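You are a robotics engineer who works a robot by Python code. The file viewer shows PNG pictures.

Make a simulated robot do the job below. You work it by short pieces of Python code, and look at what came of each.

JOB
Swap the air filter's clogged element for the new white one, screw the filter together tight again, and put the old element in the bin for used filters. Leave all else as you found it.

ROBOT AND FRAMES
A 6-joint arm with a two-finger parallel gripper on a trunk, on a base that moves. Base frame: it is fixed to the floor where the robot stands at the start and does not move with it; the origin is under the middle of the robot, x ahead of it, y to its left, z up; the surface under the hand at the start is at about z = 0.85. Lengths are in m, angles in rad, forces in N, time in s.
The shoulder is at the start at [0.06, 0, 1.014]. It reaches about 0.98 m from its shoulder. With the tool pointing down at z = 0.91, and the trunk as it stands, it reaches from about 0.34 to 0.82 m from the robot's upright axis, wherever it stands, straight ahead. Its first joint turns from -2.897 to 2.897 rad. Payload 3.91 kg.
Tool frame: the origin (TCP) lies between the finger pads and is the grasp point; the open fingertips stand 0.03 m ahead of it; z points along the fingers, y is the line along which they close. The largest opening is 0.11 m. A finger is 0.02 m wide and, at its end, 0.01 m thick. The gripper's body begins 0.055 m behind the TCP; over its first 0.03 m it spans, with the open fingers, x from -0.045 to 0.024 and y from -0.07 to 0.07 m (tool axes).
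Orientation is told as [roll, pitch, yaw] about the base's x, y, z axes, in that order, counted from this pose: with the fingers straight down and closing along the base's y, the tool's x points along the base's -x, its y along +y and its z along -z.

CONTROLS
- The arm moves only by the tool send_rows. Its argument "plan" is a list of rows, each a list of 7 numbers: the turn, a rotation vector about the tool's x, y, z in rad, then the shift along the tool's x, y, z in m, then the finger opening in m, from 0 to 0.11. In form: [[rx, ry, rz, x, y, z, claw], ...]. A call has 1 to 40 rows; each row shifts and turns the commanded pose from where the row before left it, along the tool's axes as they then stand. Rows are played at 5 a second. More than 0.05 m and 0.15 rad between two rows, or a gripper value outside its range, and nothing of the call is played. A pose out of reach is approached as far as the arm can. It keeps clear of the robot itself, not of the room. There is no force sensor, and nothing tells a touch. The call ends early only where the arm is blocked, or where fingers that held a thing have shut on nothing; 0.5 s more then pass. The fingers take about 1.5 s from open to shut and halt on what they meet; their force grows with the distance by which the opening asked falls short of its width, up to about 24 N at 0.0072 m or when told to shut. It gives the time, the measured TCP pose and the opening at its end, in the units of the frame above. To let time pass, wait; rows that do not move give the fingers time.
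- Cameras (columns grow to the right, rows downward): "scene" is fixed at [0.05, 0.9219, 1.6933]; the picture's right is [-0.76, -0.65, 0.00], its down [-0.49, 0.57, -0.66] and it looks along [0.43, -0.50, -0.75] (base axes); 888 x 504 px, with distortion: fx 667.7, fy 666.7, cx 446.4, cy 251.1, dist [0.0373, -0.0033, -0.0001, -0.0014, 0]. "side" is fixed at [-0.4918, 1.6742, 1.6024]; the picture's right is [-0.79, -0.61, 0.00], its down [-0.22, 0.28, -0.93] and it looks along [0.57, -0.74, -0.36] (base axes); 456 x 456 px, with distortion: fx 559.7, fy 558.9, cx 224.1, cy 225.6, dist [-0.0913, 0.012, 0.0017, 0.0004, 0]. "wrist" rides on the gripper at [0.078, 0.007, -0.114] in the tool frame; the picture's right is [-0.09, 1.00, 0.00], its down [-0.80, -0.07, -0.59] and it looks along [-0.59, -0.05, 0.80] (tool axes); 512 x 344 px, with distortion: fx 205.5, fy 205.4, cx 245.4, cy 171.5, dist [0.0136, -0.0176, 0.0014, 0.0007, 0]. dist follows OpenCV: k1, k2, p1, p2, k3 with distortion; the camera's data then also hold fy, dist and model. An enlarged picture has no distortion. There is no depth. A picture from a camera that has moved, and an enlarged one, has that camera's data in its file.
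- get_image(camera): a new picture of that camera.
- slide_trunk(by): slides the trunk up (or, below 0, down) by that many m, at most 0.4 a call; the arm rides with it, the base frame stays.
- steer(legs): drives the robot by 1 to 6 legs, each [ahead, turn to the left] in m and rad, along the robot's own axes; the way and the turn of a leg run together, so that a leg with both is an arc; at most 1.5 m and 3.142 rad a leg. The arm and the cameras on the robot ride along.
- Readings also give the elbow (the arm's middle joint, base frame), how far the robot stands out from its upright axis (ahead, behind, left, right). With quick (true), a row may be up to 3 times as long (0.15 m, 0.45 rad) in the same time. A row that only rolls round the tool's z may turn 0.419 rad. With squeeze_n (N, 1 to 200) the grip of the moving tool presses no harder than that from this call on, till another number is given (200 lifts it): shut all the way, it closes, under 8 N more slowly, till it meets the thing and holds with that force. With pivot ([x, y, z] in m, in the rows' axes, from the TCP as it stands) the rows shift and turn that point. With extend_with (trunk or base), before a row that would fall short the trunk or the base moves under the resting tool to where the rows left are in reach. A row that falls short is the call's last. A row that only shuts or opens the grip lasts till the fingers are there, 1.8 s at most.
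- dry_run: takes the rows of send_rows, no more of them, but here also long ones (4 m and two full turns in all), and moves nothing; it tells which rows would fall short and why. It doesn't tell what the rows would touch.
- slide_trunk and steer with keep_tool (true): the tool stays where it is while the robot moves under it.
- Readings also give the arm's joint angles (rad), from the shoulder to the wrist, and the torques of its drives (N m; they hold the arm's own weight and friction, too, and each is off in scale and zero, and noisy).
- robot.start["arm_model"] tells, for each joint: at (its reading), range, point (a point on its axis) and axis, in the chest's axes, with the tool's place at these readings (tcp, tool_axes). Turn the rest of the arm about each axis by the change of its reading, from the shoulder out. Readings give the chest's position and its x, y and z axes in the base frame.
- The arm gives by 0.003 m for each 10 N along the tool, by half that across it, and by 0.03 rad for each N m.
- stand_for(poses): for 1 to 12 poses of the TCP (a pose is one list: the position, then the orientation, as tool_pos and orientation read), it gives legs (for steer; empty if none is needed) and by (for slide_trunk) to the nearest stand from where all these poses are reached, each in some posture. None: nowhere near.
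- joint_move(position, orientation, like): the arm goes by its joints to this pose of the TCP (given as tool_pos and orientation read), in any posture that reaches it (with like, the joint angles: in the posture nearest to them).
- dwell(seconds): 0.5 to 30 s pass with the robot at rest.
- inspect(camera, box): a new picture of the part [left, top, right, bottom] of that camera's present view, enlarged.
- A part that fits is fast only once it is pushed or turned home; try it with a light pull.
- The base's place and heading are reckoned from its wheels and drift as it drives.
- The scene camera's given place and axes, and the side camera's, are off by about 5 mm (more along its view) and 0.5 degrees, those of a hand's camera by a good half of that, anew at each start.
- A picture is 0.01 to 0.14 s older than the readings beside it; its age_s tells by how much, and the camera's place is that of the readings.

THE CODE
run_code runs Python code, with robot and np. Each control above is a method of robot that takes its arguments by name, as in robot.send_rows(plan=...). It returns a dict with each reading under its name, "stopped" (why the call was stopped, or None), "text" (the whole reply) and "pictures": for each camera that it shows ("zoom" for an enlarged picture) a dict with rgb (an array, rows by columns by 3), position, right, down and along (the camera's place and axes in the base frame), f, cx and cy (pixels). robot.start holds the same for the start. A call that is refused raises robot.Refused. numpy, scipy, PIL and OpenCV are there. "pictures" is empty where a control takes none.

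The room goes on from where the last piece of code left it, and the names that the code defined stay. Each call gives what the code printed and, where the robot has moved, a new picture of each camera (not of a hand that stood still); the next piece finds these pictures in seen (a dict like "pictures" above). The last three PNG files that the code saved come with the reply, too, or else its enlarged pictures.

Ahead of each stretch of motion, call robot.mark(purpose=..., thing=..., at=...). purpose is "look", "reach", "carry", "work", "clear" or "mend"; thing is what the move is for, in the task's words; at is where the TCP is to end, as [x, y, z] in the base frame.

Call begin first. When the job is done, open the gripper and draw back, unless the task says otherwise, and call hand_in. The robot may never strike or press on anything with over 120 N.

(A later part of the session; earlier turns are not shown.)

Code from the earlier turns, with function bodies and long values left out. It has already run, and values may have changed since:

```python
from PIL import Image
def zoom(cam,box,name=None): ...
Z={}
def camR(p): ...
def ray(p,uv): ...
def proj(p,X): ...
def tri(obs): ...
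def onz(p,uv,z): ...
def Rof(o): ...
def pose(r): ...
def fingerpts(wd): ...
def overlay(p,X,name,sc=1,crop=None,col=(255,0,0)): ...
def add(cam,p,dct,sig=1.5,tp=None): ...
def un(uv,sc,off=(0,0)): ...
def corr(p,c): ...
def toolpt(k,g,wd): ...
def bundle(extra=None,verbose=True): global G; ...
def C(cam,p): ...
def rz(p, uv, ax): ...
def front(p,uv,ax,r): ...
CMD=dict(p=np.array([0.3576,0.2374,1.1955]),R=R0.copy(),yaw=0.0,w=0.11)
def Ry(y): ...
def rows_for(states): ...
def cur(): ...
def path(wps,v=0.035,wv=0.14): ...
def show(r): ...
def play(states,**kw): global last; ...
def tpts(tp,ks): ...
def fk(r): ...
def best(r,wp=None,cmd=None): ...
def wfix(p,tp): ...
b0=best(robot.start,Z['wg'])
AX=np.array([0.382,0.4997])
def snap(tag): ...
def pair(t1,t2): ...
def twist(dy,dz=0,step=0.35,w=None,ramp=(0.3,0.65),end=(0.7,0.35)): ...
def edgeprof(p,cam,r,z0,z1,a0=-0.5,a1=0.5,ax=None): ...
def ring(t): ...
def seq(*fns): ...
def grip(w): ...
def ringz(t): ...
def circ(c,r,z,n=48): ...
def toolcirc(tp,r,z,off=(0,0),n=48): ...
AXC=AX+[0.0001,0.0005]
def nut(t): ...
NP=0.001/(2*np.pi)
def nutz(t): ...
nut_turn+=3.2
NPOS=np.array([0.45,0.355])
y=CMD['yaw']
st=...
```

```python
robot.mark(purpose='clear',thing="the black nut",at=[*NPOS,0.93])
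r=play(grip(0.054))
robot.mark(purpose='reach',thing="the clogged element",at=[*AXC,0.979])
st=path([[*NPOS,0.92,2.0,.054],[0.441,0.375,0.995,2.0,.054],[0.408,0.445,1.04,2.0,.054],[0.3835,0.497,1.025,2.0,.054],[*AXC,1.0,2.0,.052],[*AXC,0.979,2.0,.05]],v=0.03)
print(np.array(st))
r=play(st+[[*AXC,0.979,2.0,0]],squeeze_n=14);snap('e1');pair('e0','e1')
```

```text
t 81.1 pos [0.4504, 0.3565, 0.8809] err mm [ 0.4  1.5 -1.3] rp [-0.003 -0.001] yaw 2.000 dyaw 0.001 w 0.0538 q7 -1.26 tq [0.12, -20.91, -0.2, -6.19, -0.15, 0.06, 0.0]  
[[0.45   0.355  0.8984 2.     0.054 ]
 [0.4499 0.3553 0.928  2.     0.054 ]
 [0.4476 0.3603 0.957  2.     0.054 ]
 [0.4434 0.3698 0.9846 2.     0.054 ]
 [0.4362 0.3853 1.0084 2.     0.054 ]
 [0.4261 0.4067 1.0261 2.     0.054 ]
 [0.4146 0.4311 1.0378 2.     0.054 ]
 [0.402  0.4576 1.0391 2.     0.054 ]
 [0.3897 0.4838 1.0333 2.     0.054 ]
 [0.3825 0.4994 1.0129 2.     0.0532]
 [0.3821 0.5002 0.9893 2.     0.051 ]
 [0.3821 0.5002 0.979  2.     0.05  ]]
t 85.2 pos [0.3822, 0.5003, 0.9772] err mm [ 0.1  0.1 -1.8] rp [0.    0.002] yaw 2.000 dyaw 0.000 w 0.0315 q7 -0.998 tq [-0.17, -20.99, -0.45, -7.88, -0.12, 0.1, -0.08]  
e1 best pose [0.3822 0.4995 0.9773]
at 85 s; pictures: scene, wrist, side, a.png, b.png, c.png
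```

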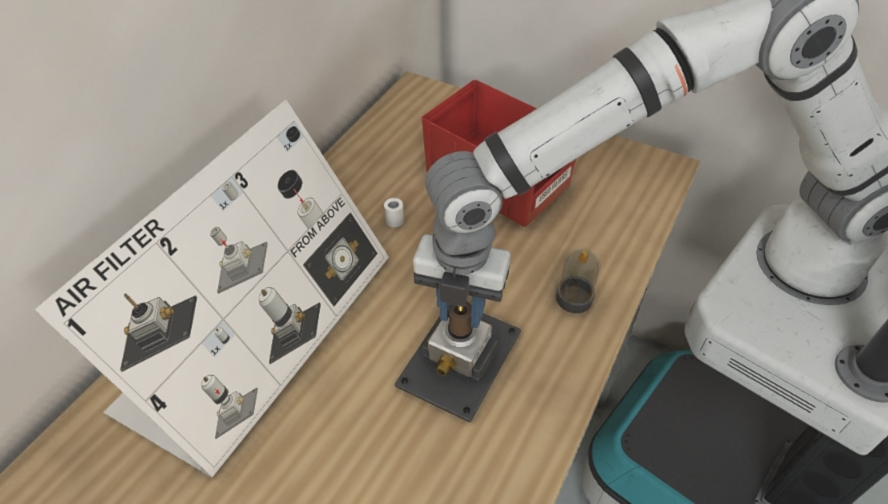

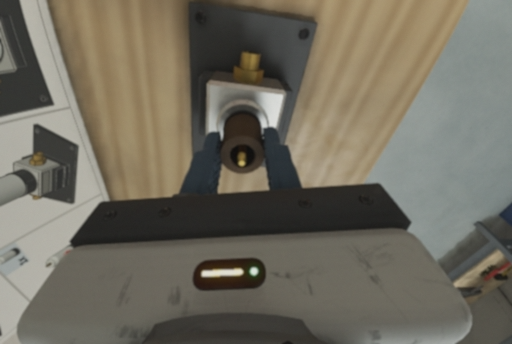

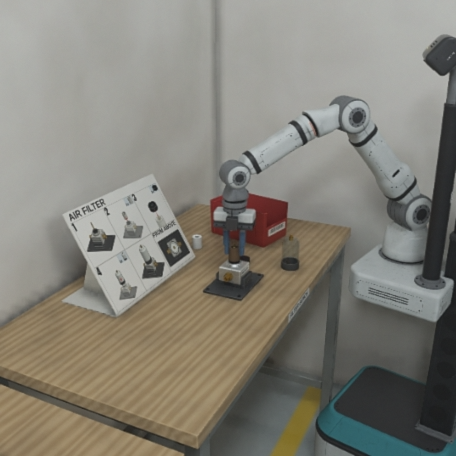

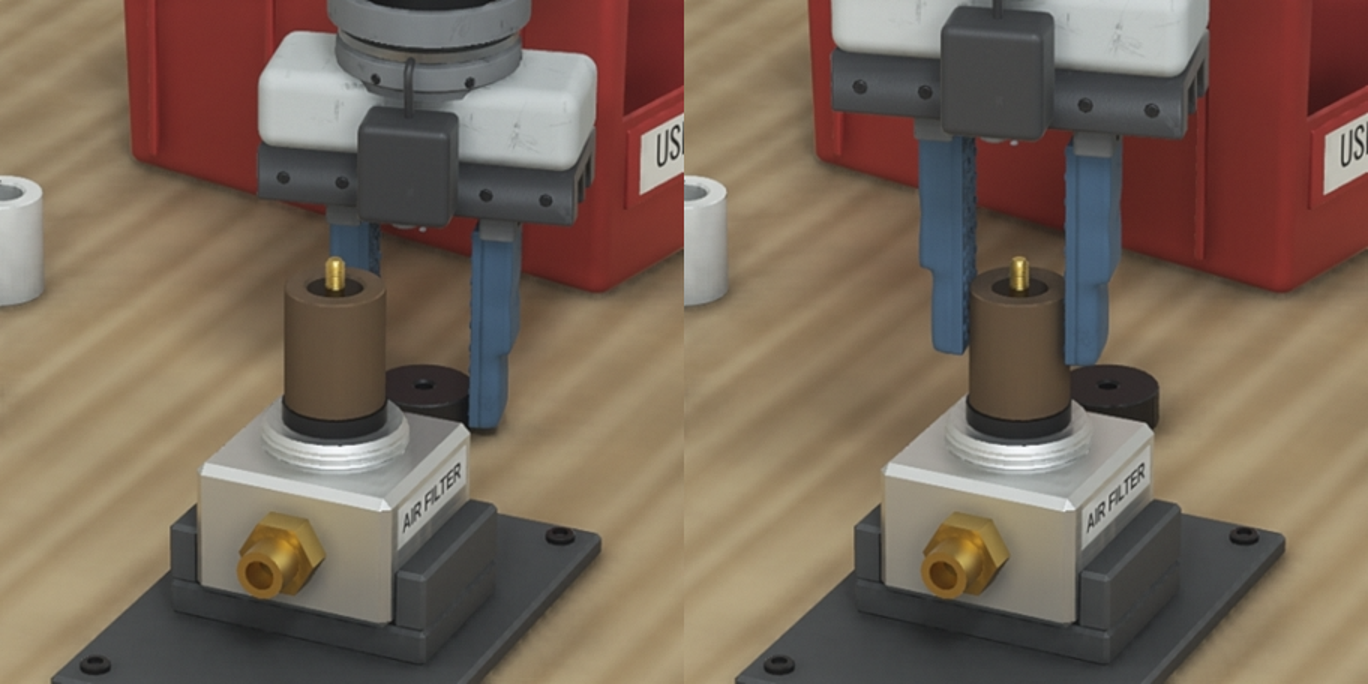

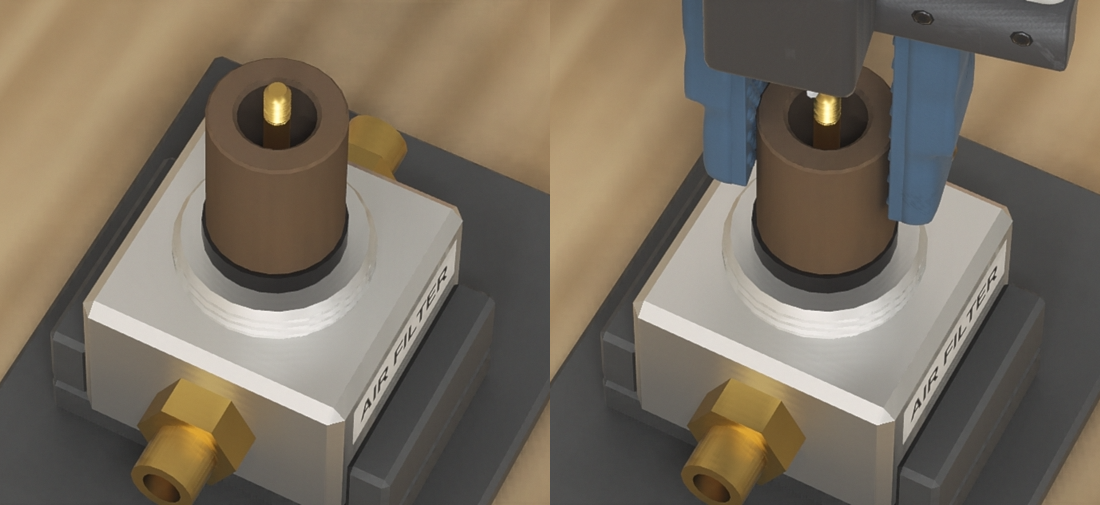

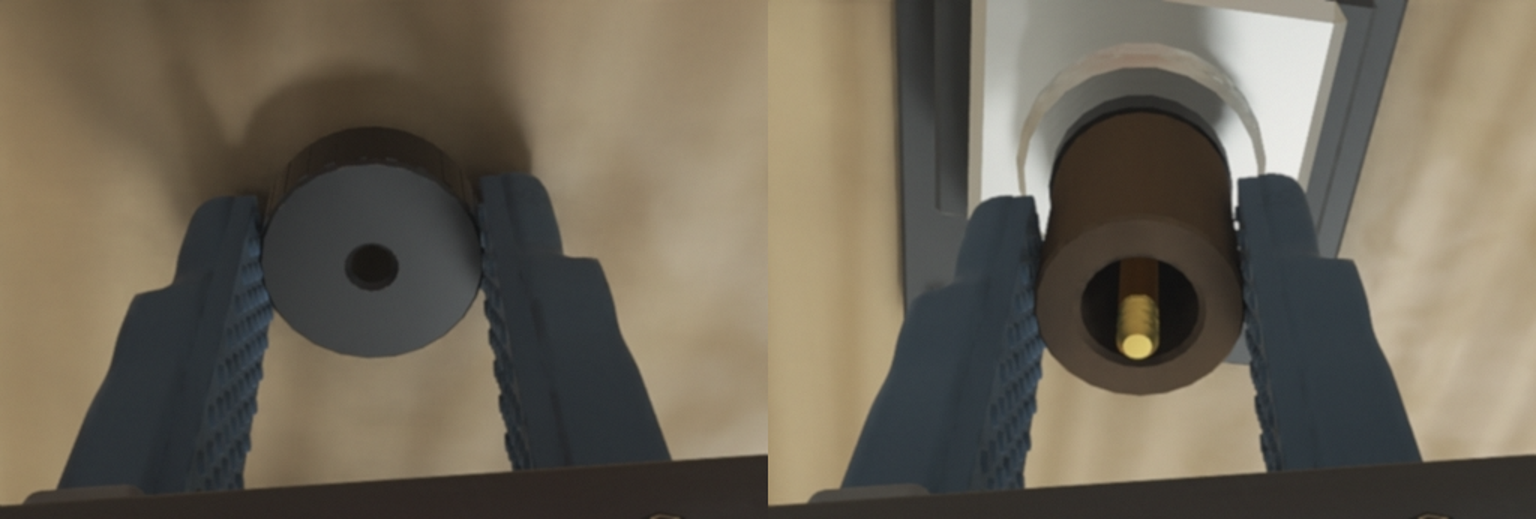

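```python
sb=C('scene',Z['sb']);print('bin floor',rz(sb,(233,208),np.array([0.684,0.089])), tri([(sb,(233,208)),(C('wrist',wfix(Z['wb'],b0)),(199,321))]))
BIN=np.array([0.57,0.157])
robot.mark(purpose='carry',thing="the old element, to the bin for used filters",at=[*BIN,0.903])
st=seq(lambda:[[*AXC,0.983,2.0,0],[*AXC,0.992,2.0,0]],lambda:path([[*AXC,1.02,2.0,0],[*AXC,1.04,2.0,0],[0.397,0.473,1.07,1.96,0],[0.49,0.305,1.08,1.72,0],[0.558,0.18,1.055,1.58,0],[*BIN,1.01,1.571,0]],v=0.034))
print(np.array(st));print(robot.dry_run(plan=rows_for(st))['text'])
r=play(st);snap('e2');pair('e1','e2')
```

```text
bin floor (0.0, 0.8545) (array([0.6849, 0.089 , 0.8555]), [np.float64(0.0013324934343423255), np.float64(0.0013324934343424868)])
[[0.3821 0.5002 0.983  2.     0.    ]
 [0.3821 0.5002 0.992  2.     0.    ]
 [0.3821 0.5002 1.0101 2.     0.    ]
 [0.3823 0.4999 1.043  1.9995 0.    ]
 [0.3927 0.4808 1.0668 1.9714 0.    ]
 [0.4082 0.4527 1.0729 1.93   0.    ]
 [0.4241 0.424  1.0758 1.8873 0.    ]
 [0.4401 0.3952 1.0777 1.8447 0.    ]
 [0.4561 0.3664 1.079  1.803  0.    ]
 [0.472  0.3376 1.0797 1.7627 0.    ]
 [0.4879 0.3088 1.08   1.7247 0.    ]
 [0.5038 0.2799 1.079  1.6884 0.    ]
 [0.5195 0.2511 1.0757 1.6524 0.    ]
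 [0.5351 0.2226 1.0703 1.6187 0.    ]
 [0.5502 0.1946 1.0618 1.5903 0.    ]
 [0.5629 0.1708 1.0445 1.5755 0.    ]
 [0.5682 0.1606 1.0208 1.5715 0.    ]
 [0.57   0.157  1.01   1.571  0.    ]]
every row is in reach
t 89.4 pos [0.5694, 0.156, 1.009] err mm [-0.6 -1.  -1. ] rp [0.002 0.   ] yaw 1.571 dyaw 0.000 w 0.0315 q7 -1.274 tq [0.5, -19.11, -0.39, -7.8, -0.18, 0.09, -0.06]  
e2 best pose [0.57   0.156  1.0087]
at 89 s; pictures: scene, wrist, side, a.png, b.png, c.png
```

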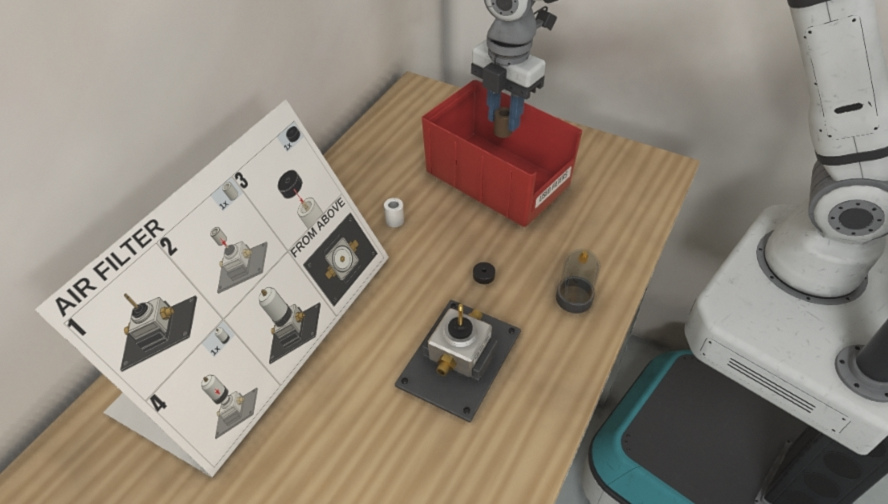

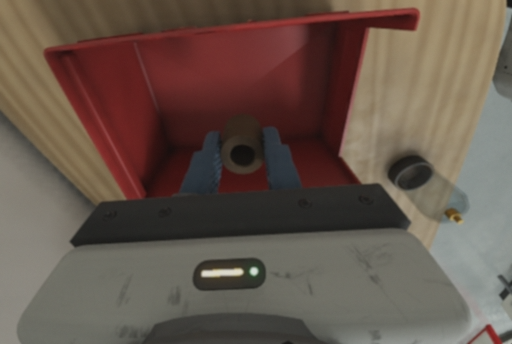

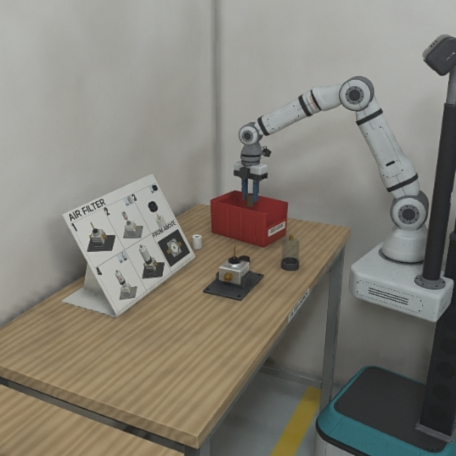

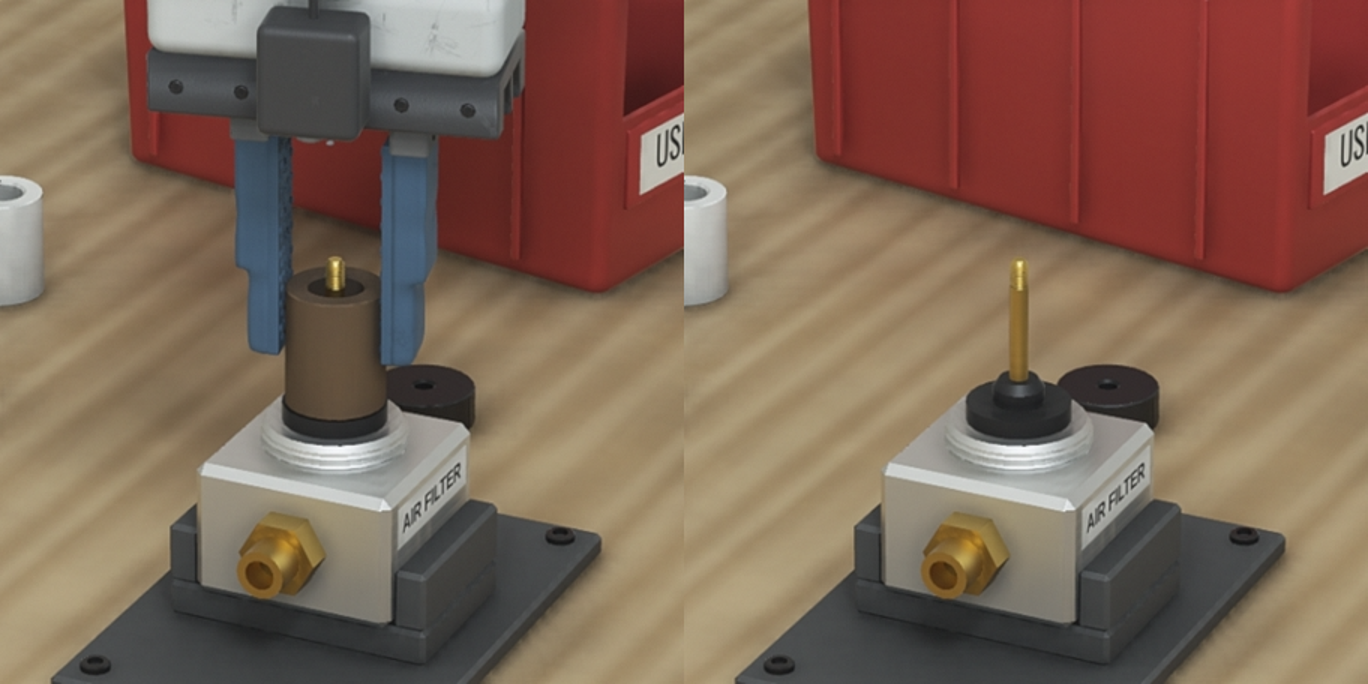

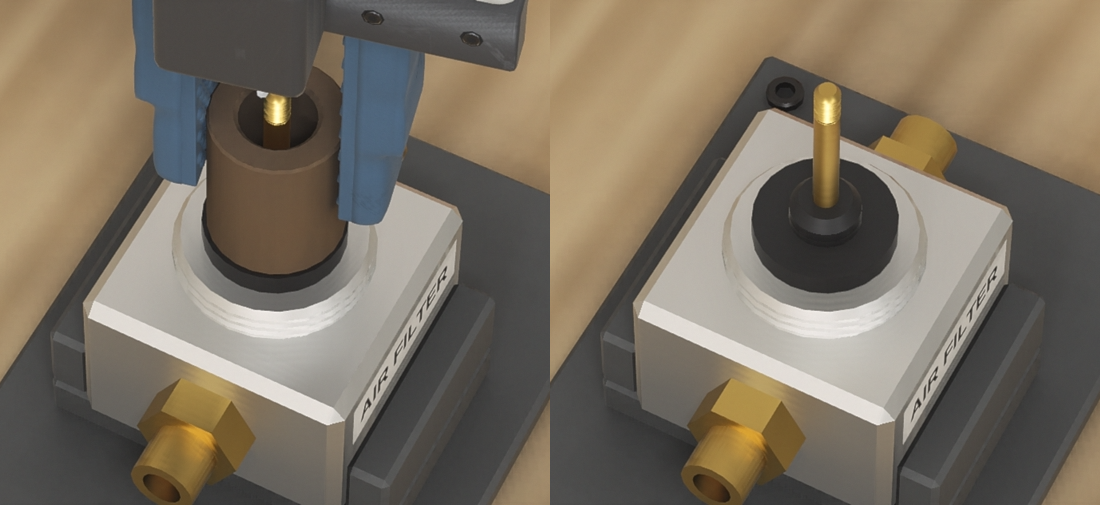

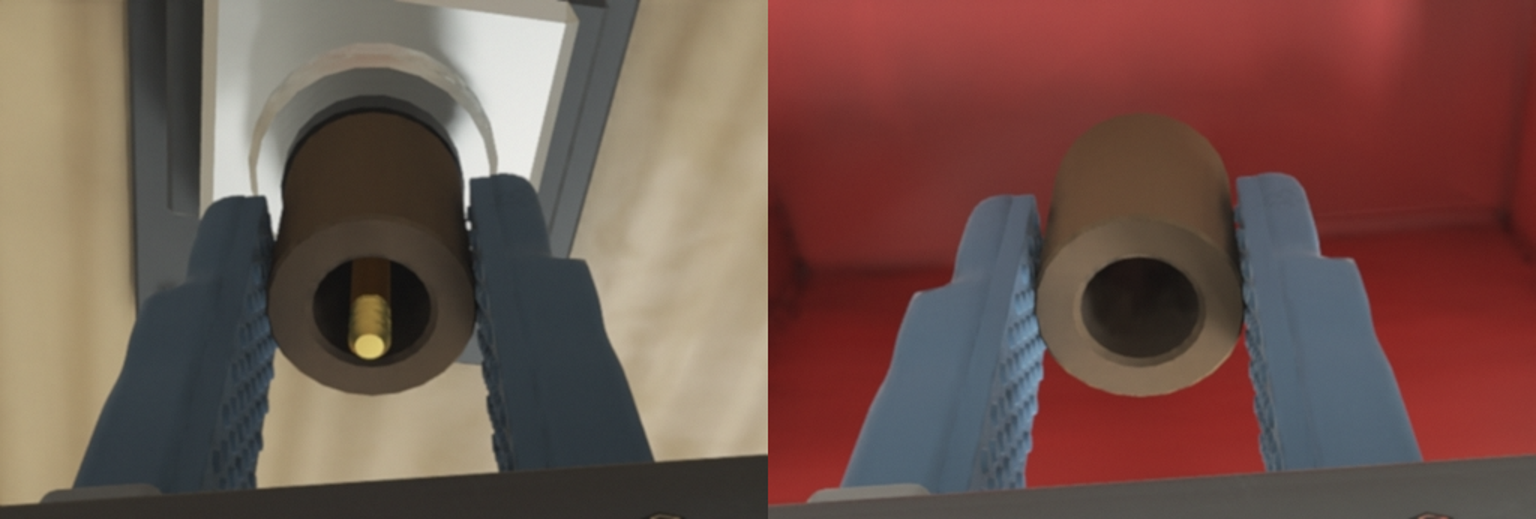

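```python
r=play(seq(lambda:path([[*BIN,0.908,1.571,0]],v=0.03),lambda:[[*BIN,0.9025,1.571,0]]))
Z['binw']=zoom('wrist',[130,60,360,215],'a.png')
if not r['stopped']:
    robot.mark(purpose='clear',thing="the old element",at=[*BIN,1.02])
    r=play(grip(0.054))
    NE=np.array([0.6443,0.3570])
    robot.mark(purpose='reach',thing="the new white element",at=[*NE,0.898])
    st=path([[*BIN,0.96,1.571,.054],[0.574,0.166,1.015,1.58,.054],[0.597,0.228,1.05,1.64,.054],[0.632,0.323,1.015,1.74,.054],[*NE,0.955,1.77,.054],[*NE,0.925,1.77,.054]],v=0.032)
    print(np.array(st));print(robot.dry_run(plan=rows_for(st))['text'])
    r=play(st);snap('e3')
    tp=Z['e3tp'];pw=C('wrist',wfix(Z['e3w'],tp))
    overlay(pw,np.r_[circ(NE,.016,.8895),circ(NE,.016,.85),circ(NE,.009,.889,16)],'c.png',2)
    zoom('scene',[340,150,450,255],'b.png')
```

```text
t 91.0 pos [0.5708, 0.1575, 0.9018] err mm [ 0.8  0.5 -0.7] rp [0.002 0.   ] yaw 1.571 dyaw 0.000 w 0.0315 q7 -1.274 tq [-0.14, -18.74, -0.35, -5.99, -0.32, -0.07, 0.01]  
t 91.8 pos [0.5703, 0.1573, 0.901] err mm [ 0.3  0.3 -1.5] rp [0.002 0.   ] yaw 1.571 dyaw 0.000 w 0.0545 q7 -1.274 tq [-0.06, -20.32, -0.15, -6.78, -0.12, 0.05, -0.03]  
[[0.57   0.157  0.9199 1.571  0.054 ]
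 [0.57   0.157  0.9515 1.571  0.054 ]
 [0.5708 0.1587 0.9831 1.5727 0.054 ]
 [0.5738 0.1655 1.0137 1.5795 0.054 ]
 [0.5817 0.1863 1.0355 1.5995 0.054 ]
 [0.5917 0.2136 1.0478 1.6257 0.054 ]
 [0.6025 0.243  1.0488 1.6555 0.054 ]
 [0.6132 0.2718 1.0415 1.6864 0.054 ]
 [0.6234 0.2994 1.0298 1.7161 0.054 ]
 [0.6326 0.3248 1.0135 1.7417 0.054 ]
 [0.6398 0.3446 0.9901 1.7593 0.054 ]
 [0.6441 0.3565 0.9613 1.7696 0.054 ]
 [0.6443 0.357  0.9361 1.77   0.054 ]
 [0.6443 0.357  0.925  1.77   0.054 ]]
every row is in reach
t 95.2 pos [0.6459, 0.3579, 0.9215] err mm [ 1.6  0.9 -3.5] rp [-0.002  0.001] yaw 1.770 dyaw 0.003 w 0.0545 q7 -1.223 tq [0.12, -26.93, -0.25, -7.68, -0.17, 0.0, -0.02]  
e3 best pose [0.6456 0.3581 0.9223]
at 95 s; pictures: scene, wrist, side, a.png, c.png, b.png
```

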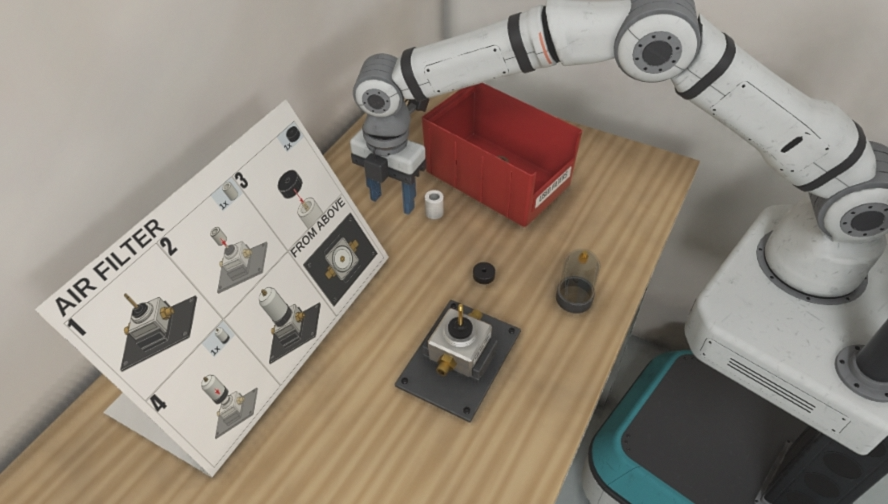

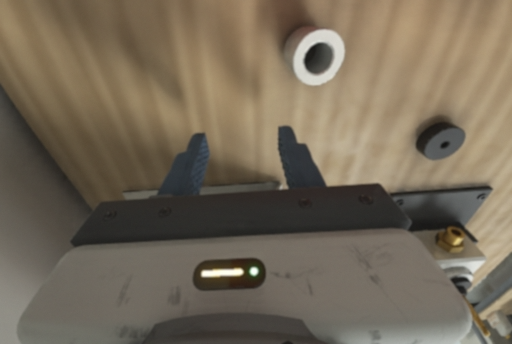

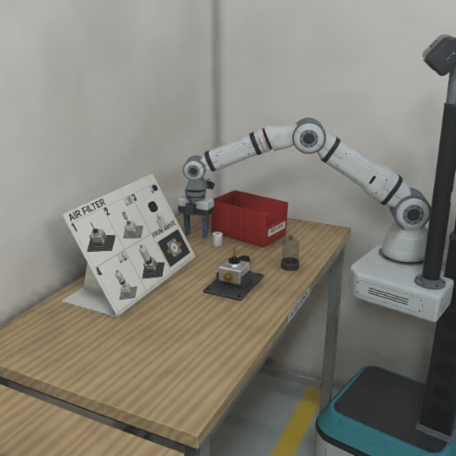

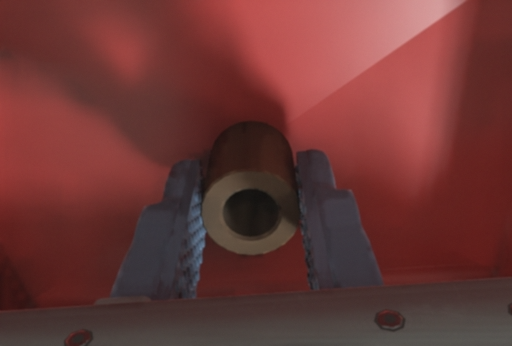

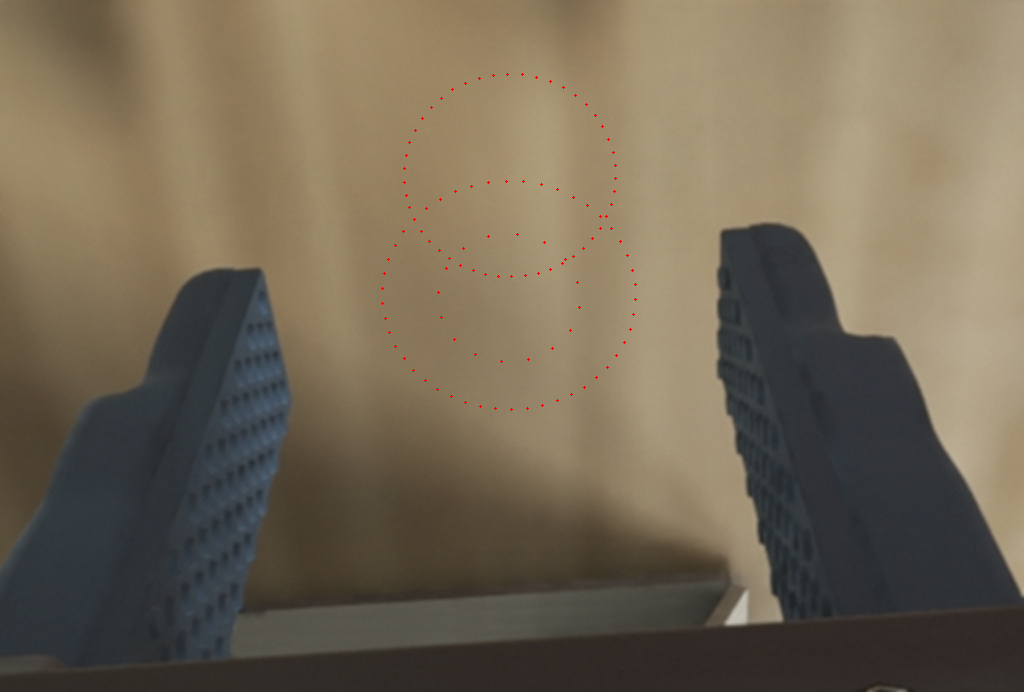

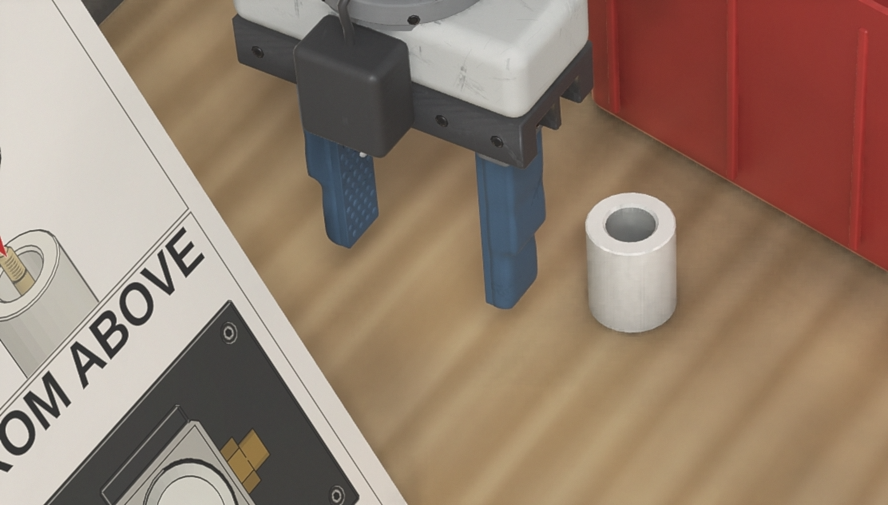

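```python
Z['e3s2']=zoom('scene',[390,165,480,250],'a.png');Z['e3d2']=zoom('side',[180,200,256,276]);Z['e3w2']=zoom('wrist',[255,15,375,100])
X=onz(C('scene',seen['scene']),(434,197),0.8895);print(X)
pw=C('wrist',wfix(Z['e3w2'],Z['e3tp']))
overlay(pw,np.r_[circ(X,.016,.8895),circ(X,.016,.85),circ(X,.009,.889,16)],'c.png',2)
overlay(C('side',Z['e3d2']),np.r_[circ(X,.016,.8895),circ(X,.016,.85)],'b.png',2)
overlay(C('scene',Z['e3s2']),np.r_[circ(X,.016,.8895),circ(X,.016,.85)],'a.png',1)
```

```text
[0.6042 0.2987 0.8895]
at 95 s; pictures: c.png, b.png, a.png
```

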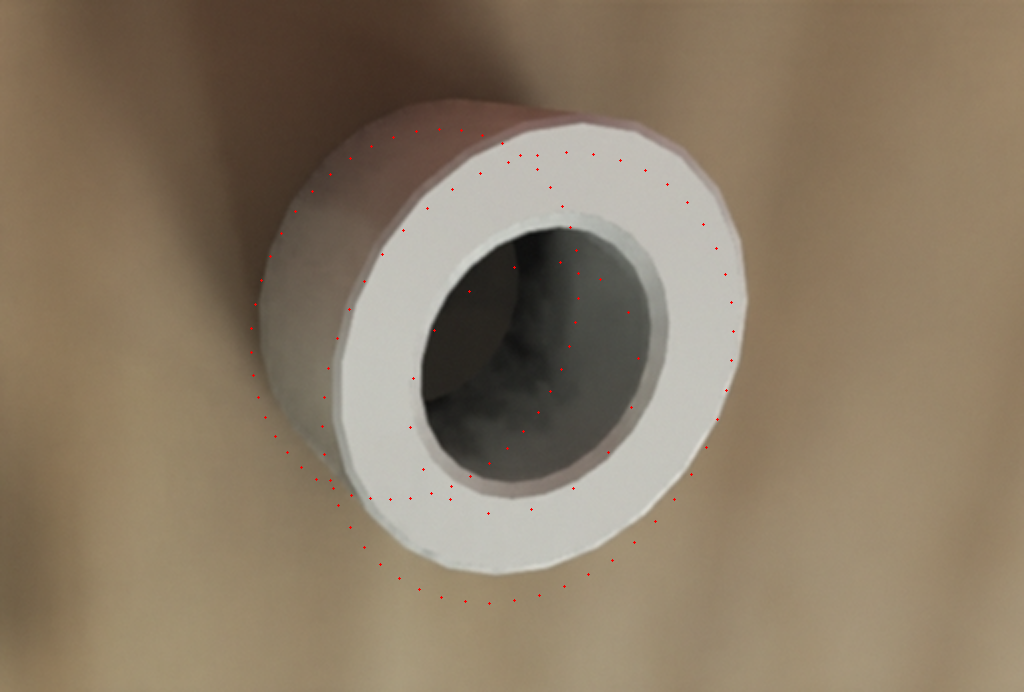

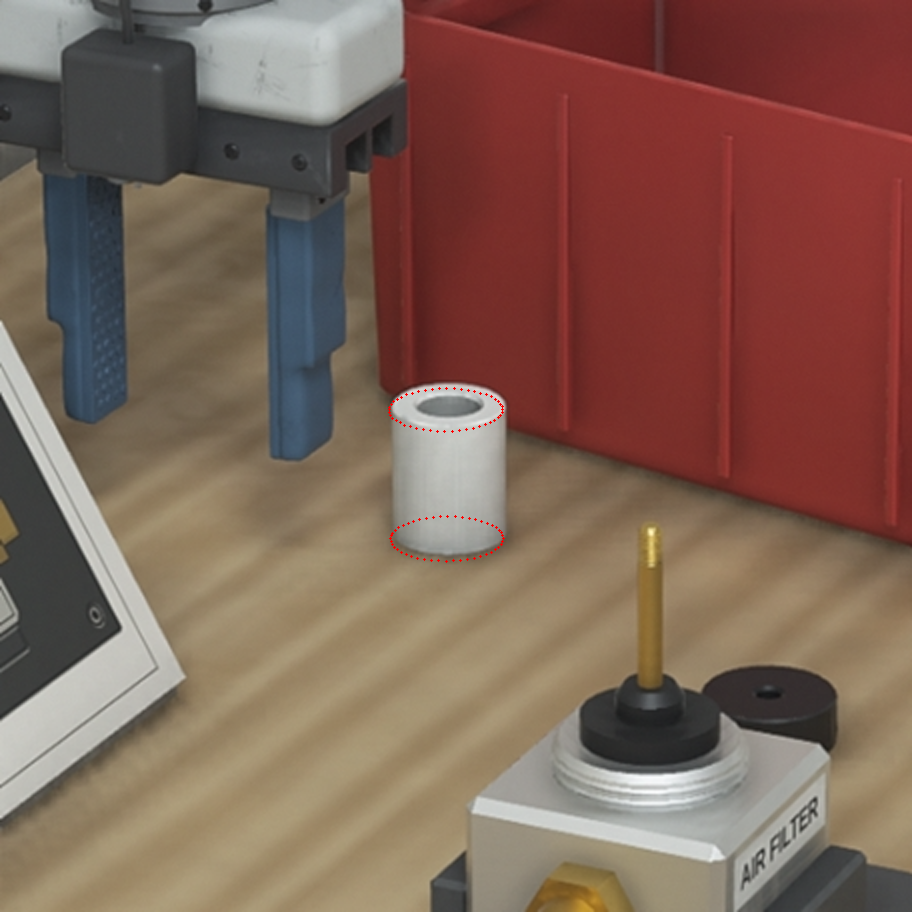

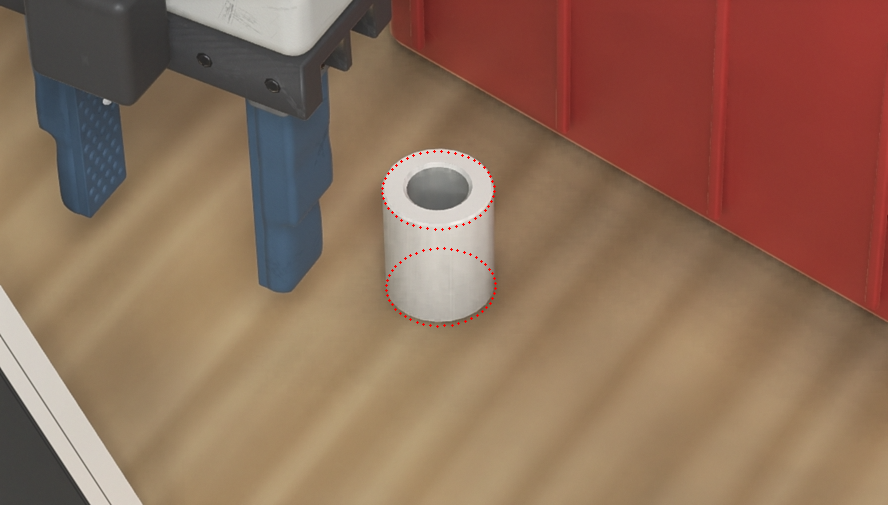

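```python
Xw=onz(pw,un((539,345),2),0.8895);Xs=onz(C('scene',Z['e3s2']),(438.5,187.5),0.8895);print(Xw,Xs)
NE=(Xw[:2]*2+Xs[:2])/3;NEC=NE-[0.0008,0.0006]
robot.mark(purpose='reach',thing="the new white element",at=[*NE,0.897])
st=path([[0.640,0.350,0.938,1.765,.056],[0.620,0.32,0.944,1.73,.058],[*(NEC+[.001,.0015]),0.932,1.7,.058],[*NEC,0.915,1.7,.058],[*NEC,0.899,1.7,.056]],v=0.018)
print(np.array(st));r=play(st);snap('e4')
tp=Z['e4tp'];pw=C('wrist',wfix(Z['e4w'],tp));pair('e1','e4')
overlay(pw,np.r_[toolcirc(tp,.016,tp[0][2]-.8895),toolcirc(tp,.016,tp[0][2]-.85)],'a.png',2);zoom('scene',[370,125,490,235],'b.png');
```

```text
[0.6041 0.2953 0.8895] [0.6046 0.2979 0.8895]
[[0.6422 0.3535 0.9337 1.7678 0.0552]
 [0.6341 0.3409 0.9413 1.7557 0.057 ]
 [0.6244 0.3266 0.9437 1.7382 0.0579]
 [0.6148 0.3122 0.9427 1.7197 0.058 ]
 [0.6059 0.2992 0.9355 1.7021 0.058 ]
 [0.6036 0.2956 0.9191 1.7    0.058 ]
 [0.6035 0.2955 0.9051 1.7    0.0571]
 [0.6035 0.2955 0.899  1.7    0.056 ]]
t 97.1 pos [0.6049, 0.2951, 0.898] err mm [ 1.4 -0.4 -1. ] rp [0.001 0.003] yaw 1.700 dyaw 0.003 w 0.0576 q7 -1.206 tq [-0.71, -23.26, -0.48, -7.78, -0.16, -0.09, -0.02]  
e4 best pose [0.6051 0.2952 0.8979]
at 97 s; pictures: scene, wrist, side, c.png, a.png, b.png
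```

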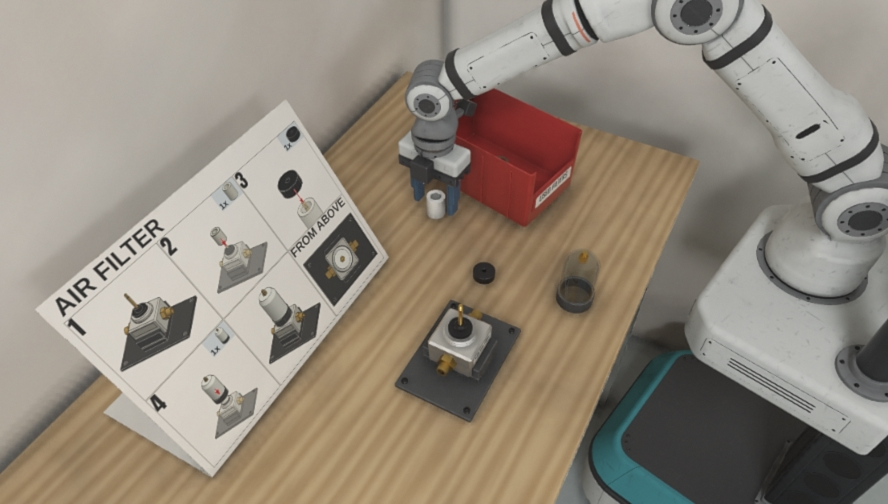

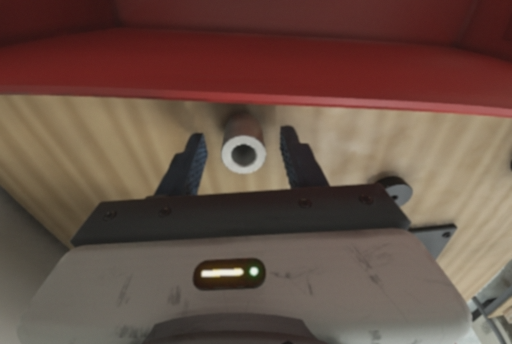

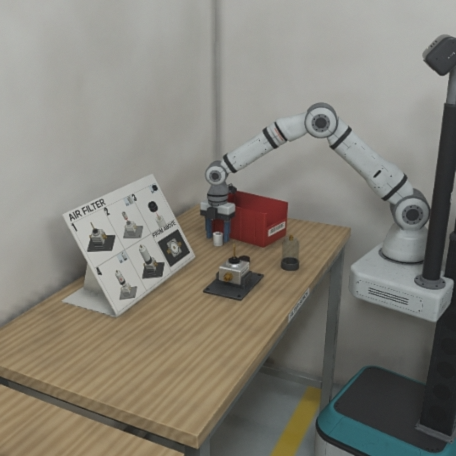

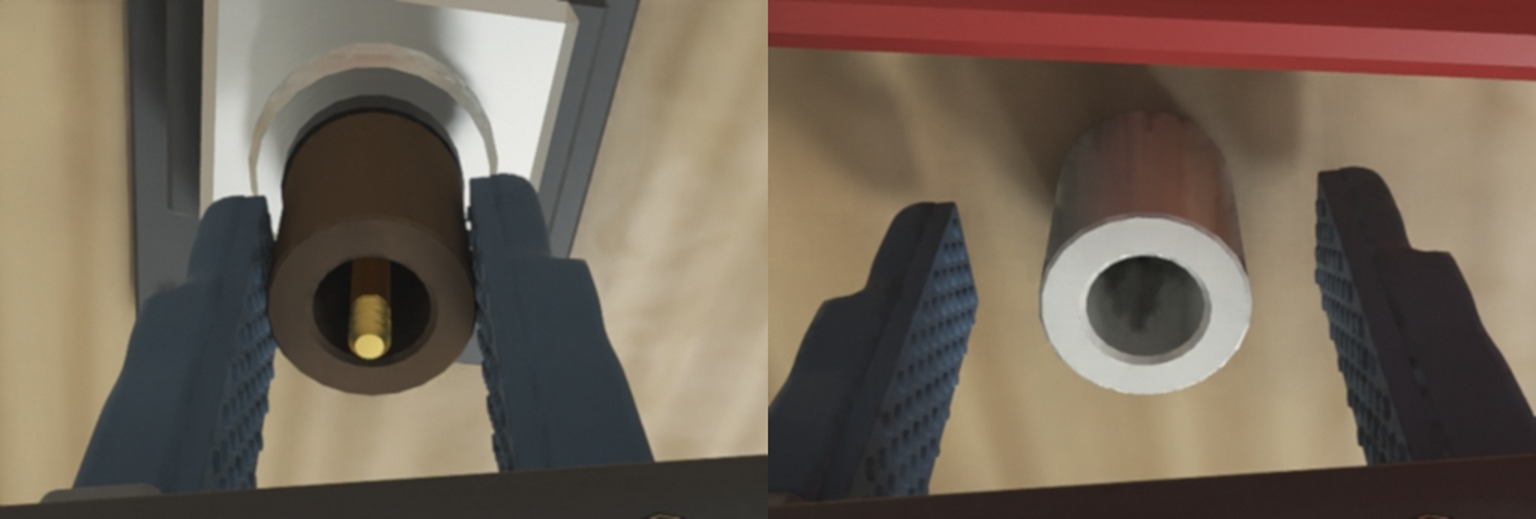

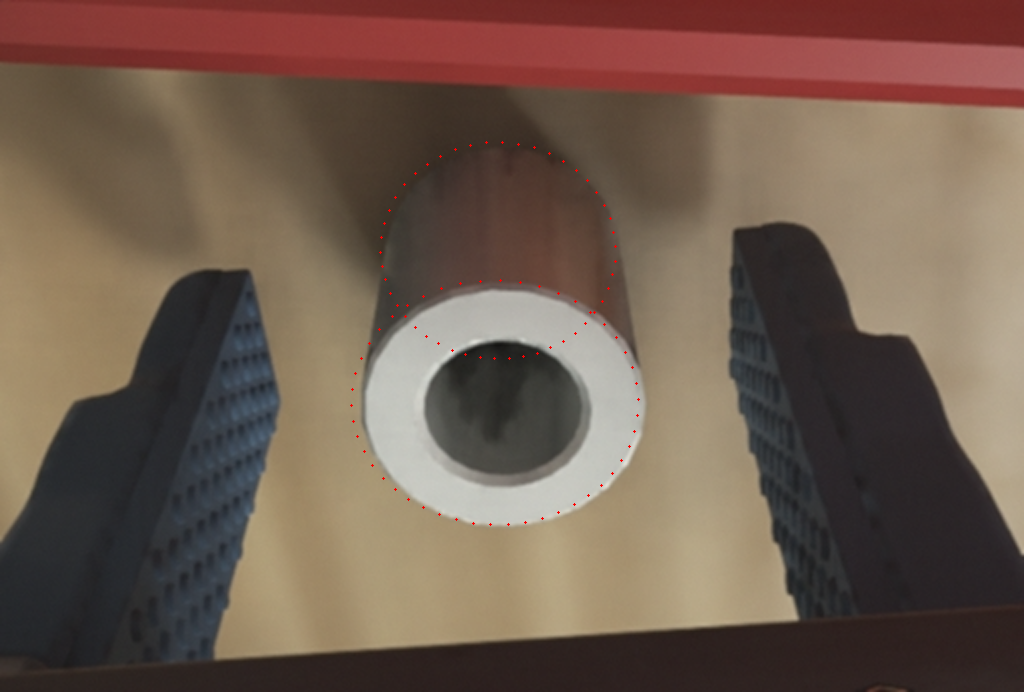

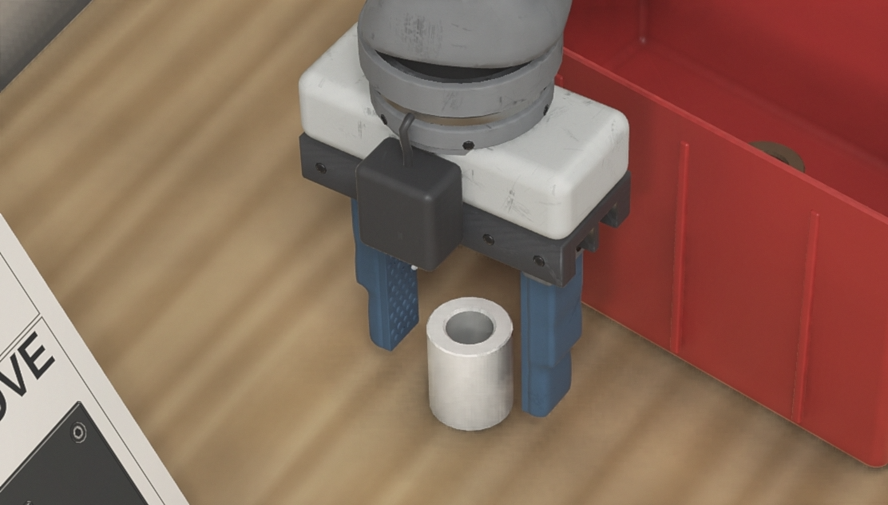

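```python
r=play(grip(0),squeeze_n=14)
assert 0.028<r['gripper_width']<0.034
robot.mark(purpose='carry',thing="the new white element, onto the filter's stem",at=[*AXC,0.978])
st=path([[*(NEC+[-.001,.001]),0.93,1.7,0],[0.572,0.326,0.99,1.75,0],[0.48,0.41,1.055,1.88,0],[0.40,0.484,1.062,1.99,0],[*AXC,1.037,2.0,0]],v=0.032)
print(np.array(st));r=play(st);snap('e5');pair('e1','e5')
Z['e5s2']=zoom('scene',[415,260,505,345])
zb=Z['e5tp'][0][2]-0.0468
overlay(C('scene',Z['e5s2']),np.r_[circ(AX,.016,zb),circ(AX,.016,zb+.04)],'b.png',2,(200,0,700,400));overlay(C('side',Z['e5d']),np.r_[circ(AX,.016,zb),circ(AX,.016,zb+.04)],'a.png',4,(120,30,330,260))
```

```text
t 98.6 pos [0.6048, 0.2949, 0.8975] err mm [ 1.3 -0.6 -1.5] rp [0.003 0.003] yaw 1.700 dyaw -0.002 w 0.0314 q7 -1.199 tq [0.4, -23.14, -0.36, -7.45, -0.12, 0.02, 0.0]  
[[0.6032 0.2959 0.916  1.7    0.    ]
 [0.599  0.2999 0.9462 1.7049 0.    ]
 [0.5861 0.3125 0.9712 1.7269 0.    ]
 [0.5698 0.328  0.9926 1.7533 0.    ]
 [0.552  0.3446 1.0118 1.7797 0.    ]
 [0.5328 0.3621 1.0287 1.8069 0.    ]
 [0.5123 0.3806 1.0427 1.8354 0.    ]
 [0.4905 0.4004 1.0525 1.8654 0.    ]
 [0.4679 0.4211 1.0567 1.8976 0.    ]
 [0.4453 0.4421 1.0594 1.9324 0.    ]
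 [0.4226 0.4632 1.0612 1.9654 0.    ]
 [0.3998 0.4842 1.062  1.9901 0.    ]
 [0.3865 0.4962 1.0461 1.9984 0.    ]
 [0.3821 0.5002 1.037  2.     0.    ]]
t 101.9 pos [0.3814, 0.4999, 1.0358] err mm [-0.7 -0.3 -1.2] rp [0.002 0.   ] yaw 2.000 dyaw -0.003 w 0.0314 q7 -1.0 tq [0.11, -21.53, -0.21, -7.95, -0.03, -0.05, -0.06]  
e5 best pose [0.3817 0.4999 1.0352]
at 102 s; pictures: scene, wrist, side, c.png, b.png, a.png
```

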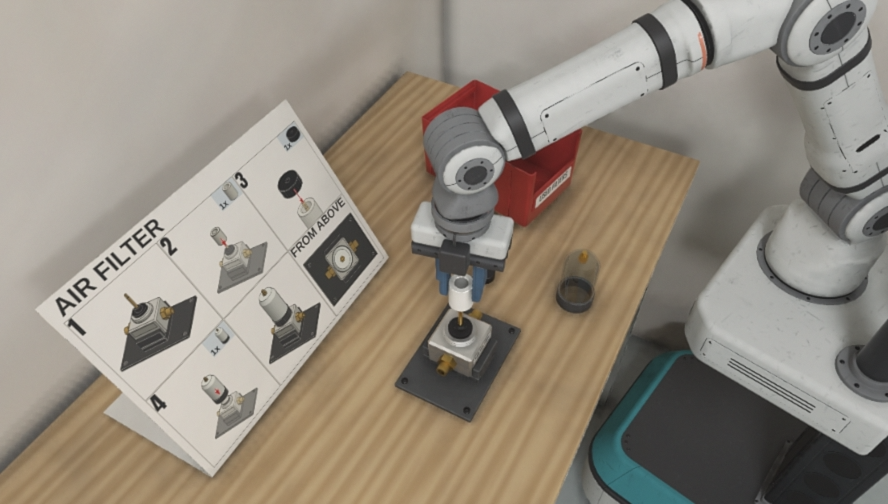

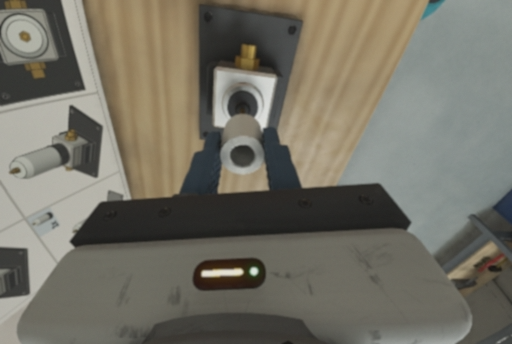

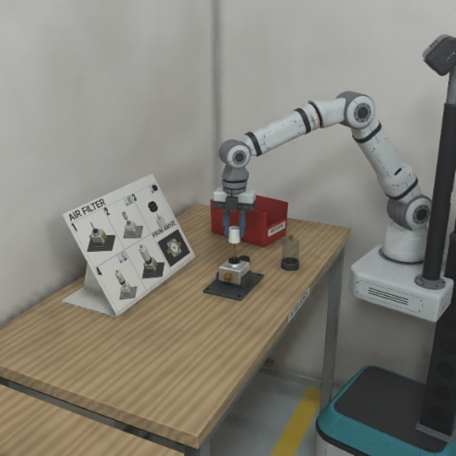

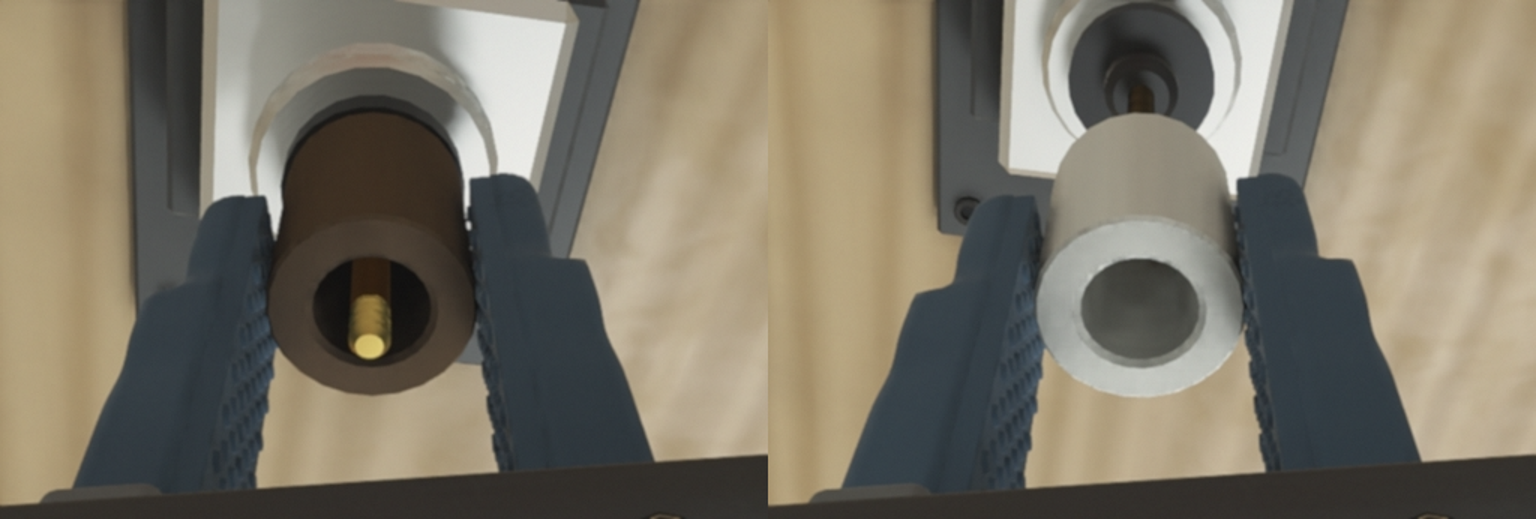

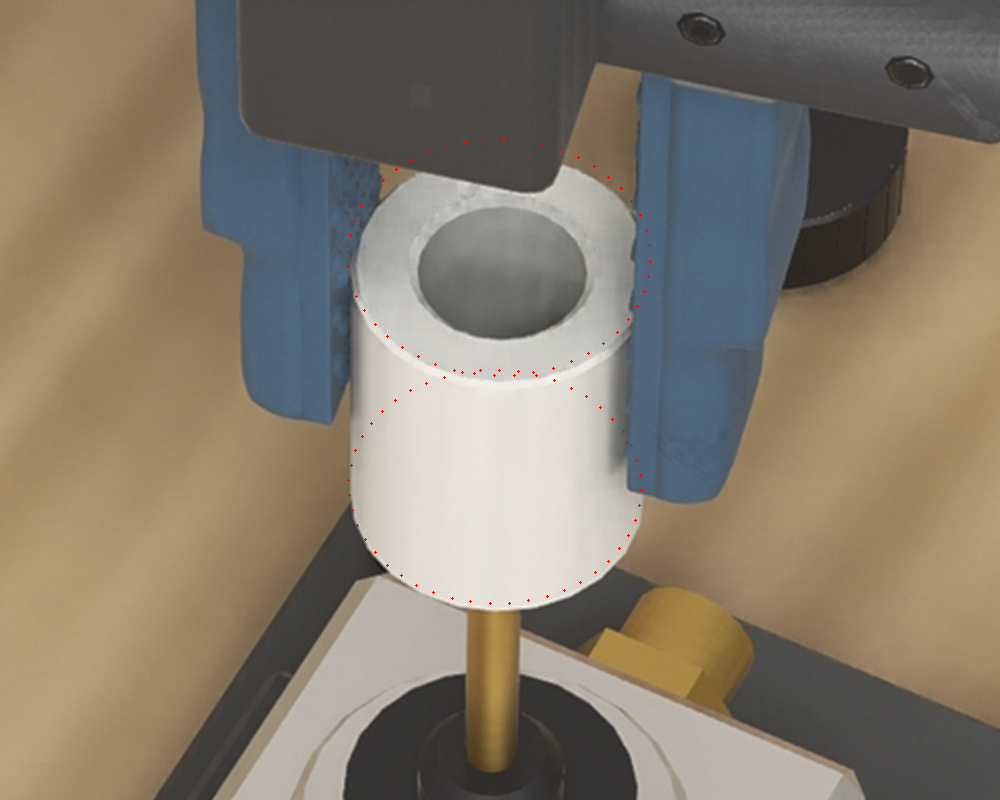

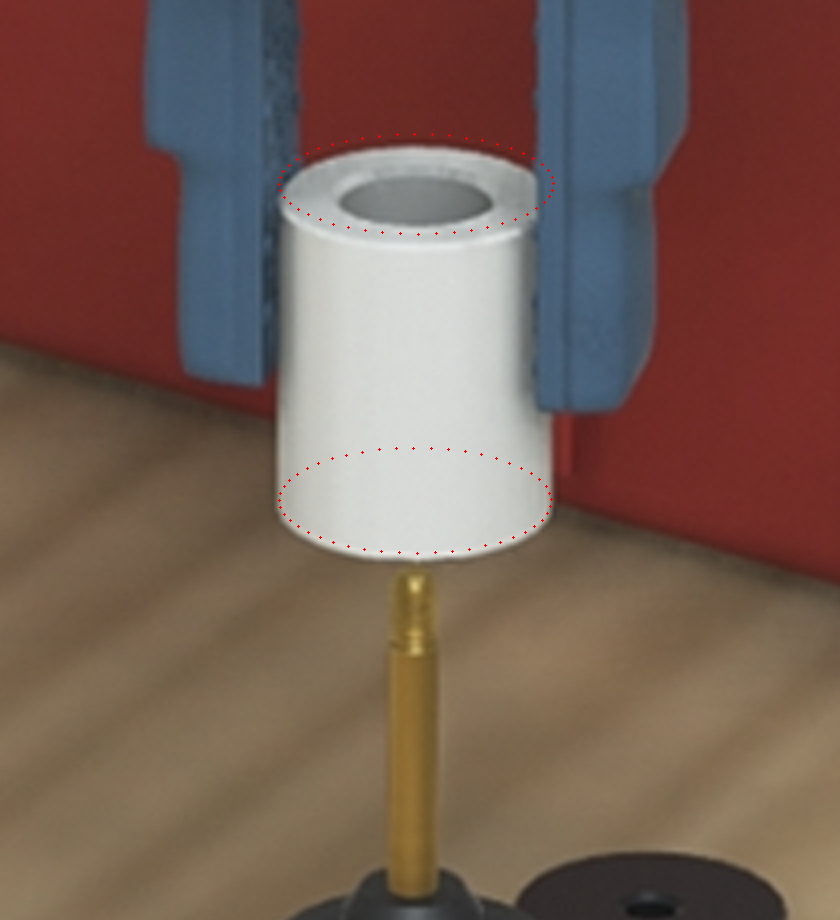

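```python
r=play(seq(lambda:path([[*AXC,0.99,2.0,0]],v=0.016),lambda:[[*AXC,z,2.0,0] for z in(0.985,0.981,0.9785,0.977)]))
snap('e6');pair('e1','e6')
for t in('e1','e6'): print(edgeprof(Z[t+'s'],'scene',.016,.926,.94),edgeprof(Z[t+'d'],'side',.016,.926,.94))
```

```text
t 103.8 pos [0.382, 0.5005, 0.9772] err mm [-0.1  0.3  0.2] rp [ 0.002 -0.002] yaw 2.000 dyaw -0.003 w 0.0314 q7 -1.002 tq [1.55, -18.75, -0.16, -5.89, -0.42, -0.13, -0.1]  
e6 best pose [0.3827 0.4997 0.9772]
[(0.93095, 4.51), (0.92925, 1.45), (0.93275, 0.1)] [(0.9311, 4.09), (0.93, 1.35), (0.9323, 0.3)]
[(0.9305, 15.74), (0.93155, 0.61), (0.92905, 0.5)] [(0.93095, 13.16), (0.9322, 0.76), (0.92965, 0.45)]
at 104 s; pictures: scene, wrist, side, a.png, b.png, c.png
```

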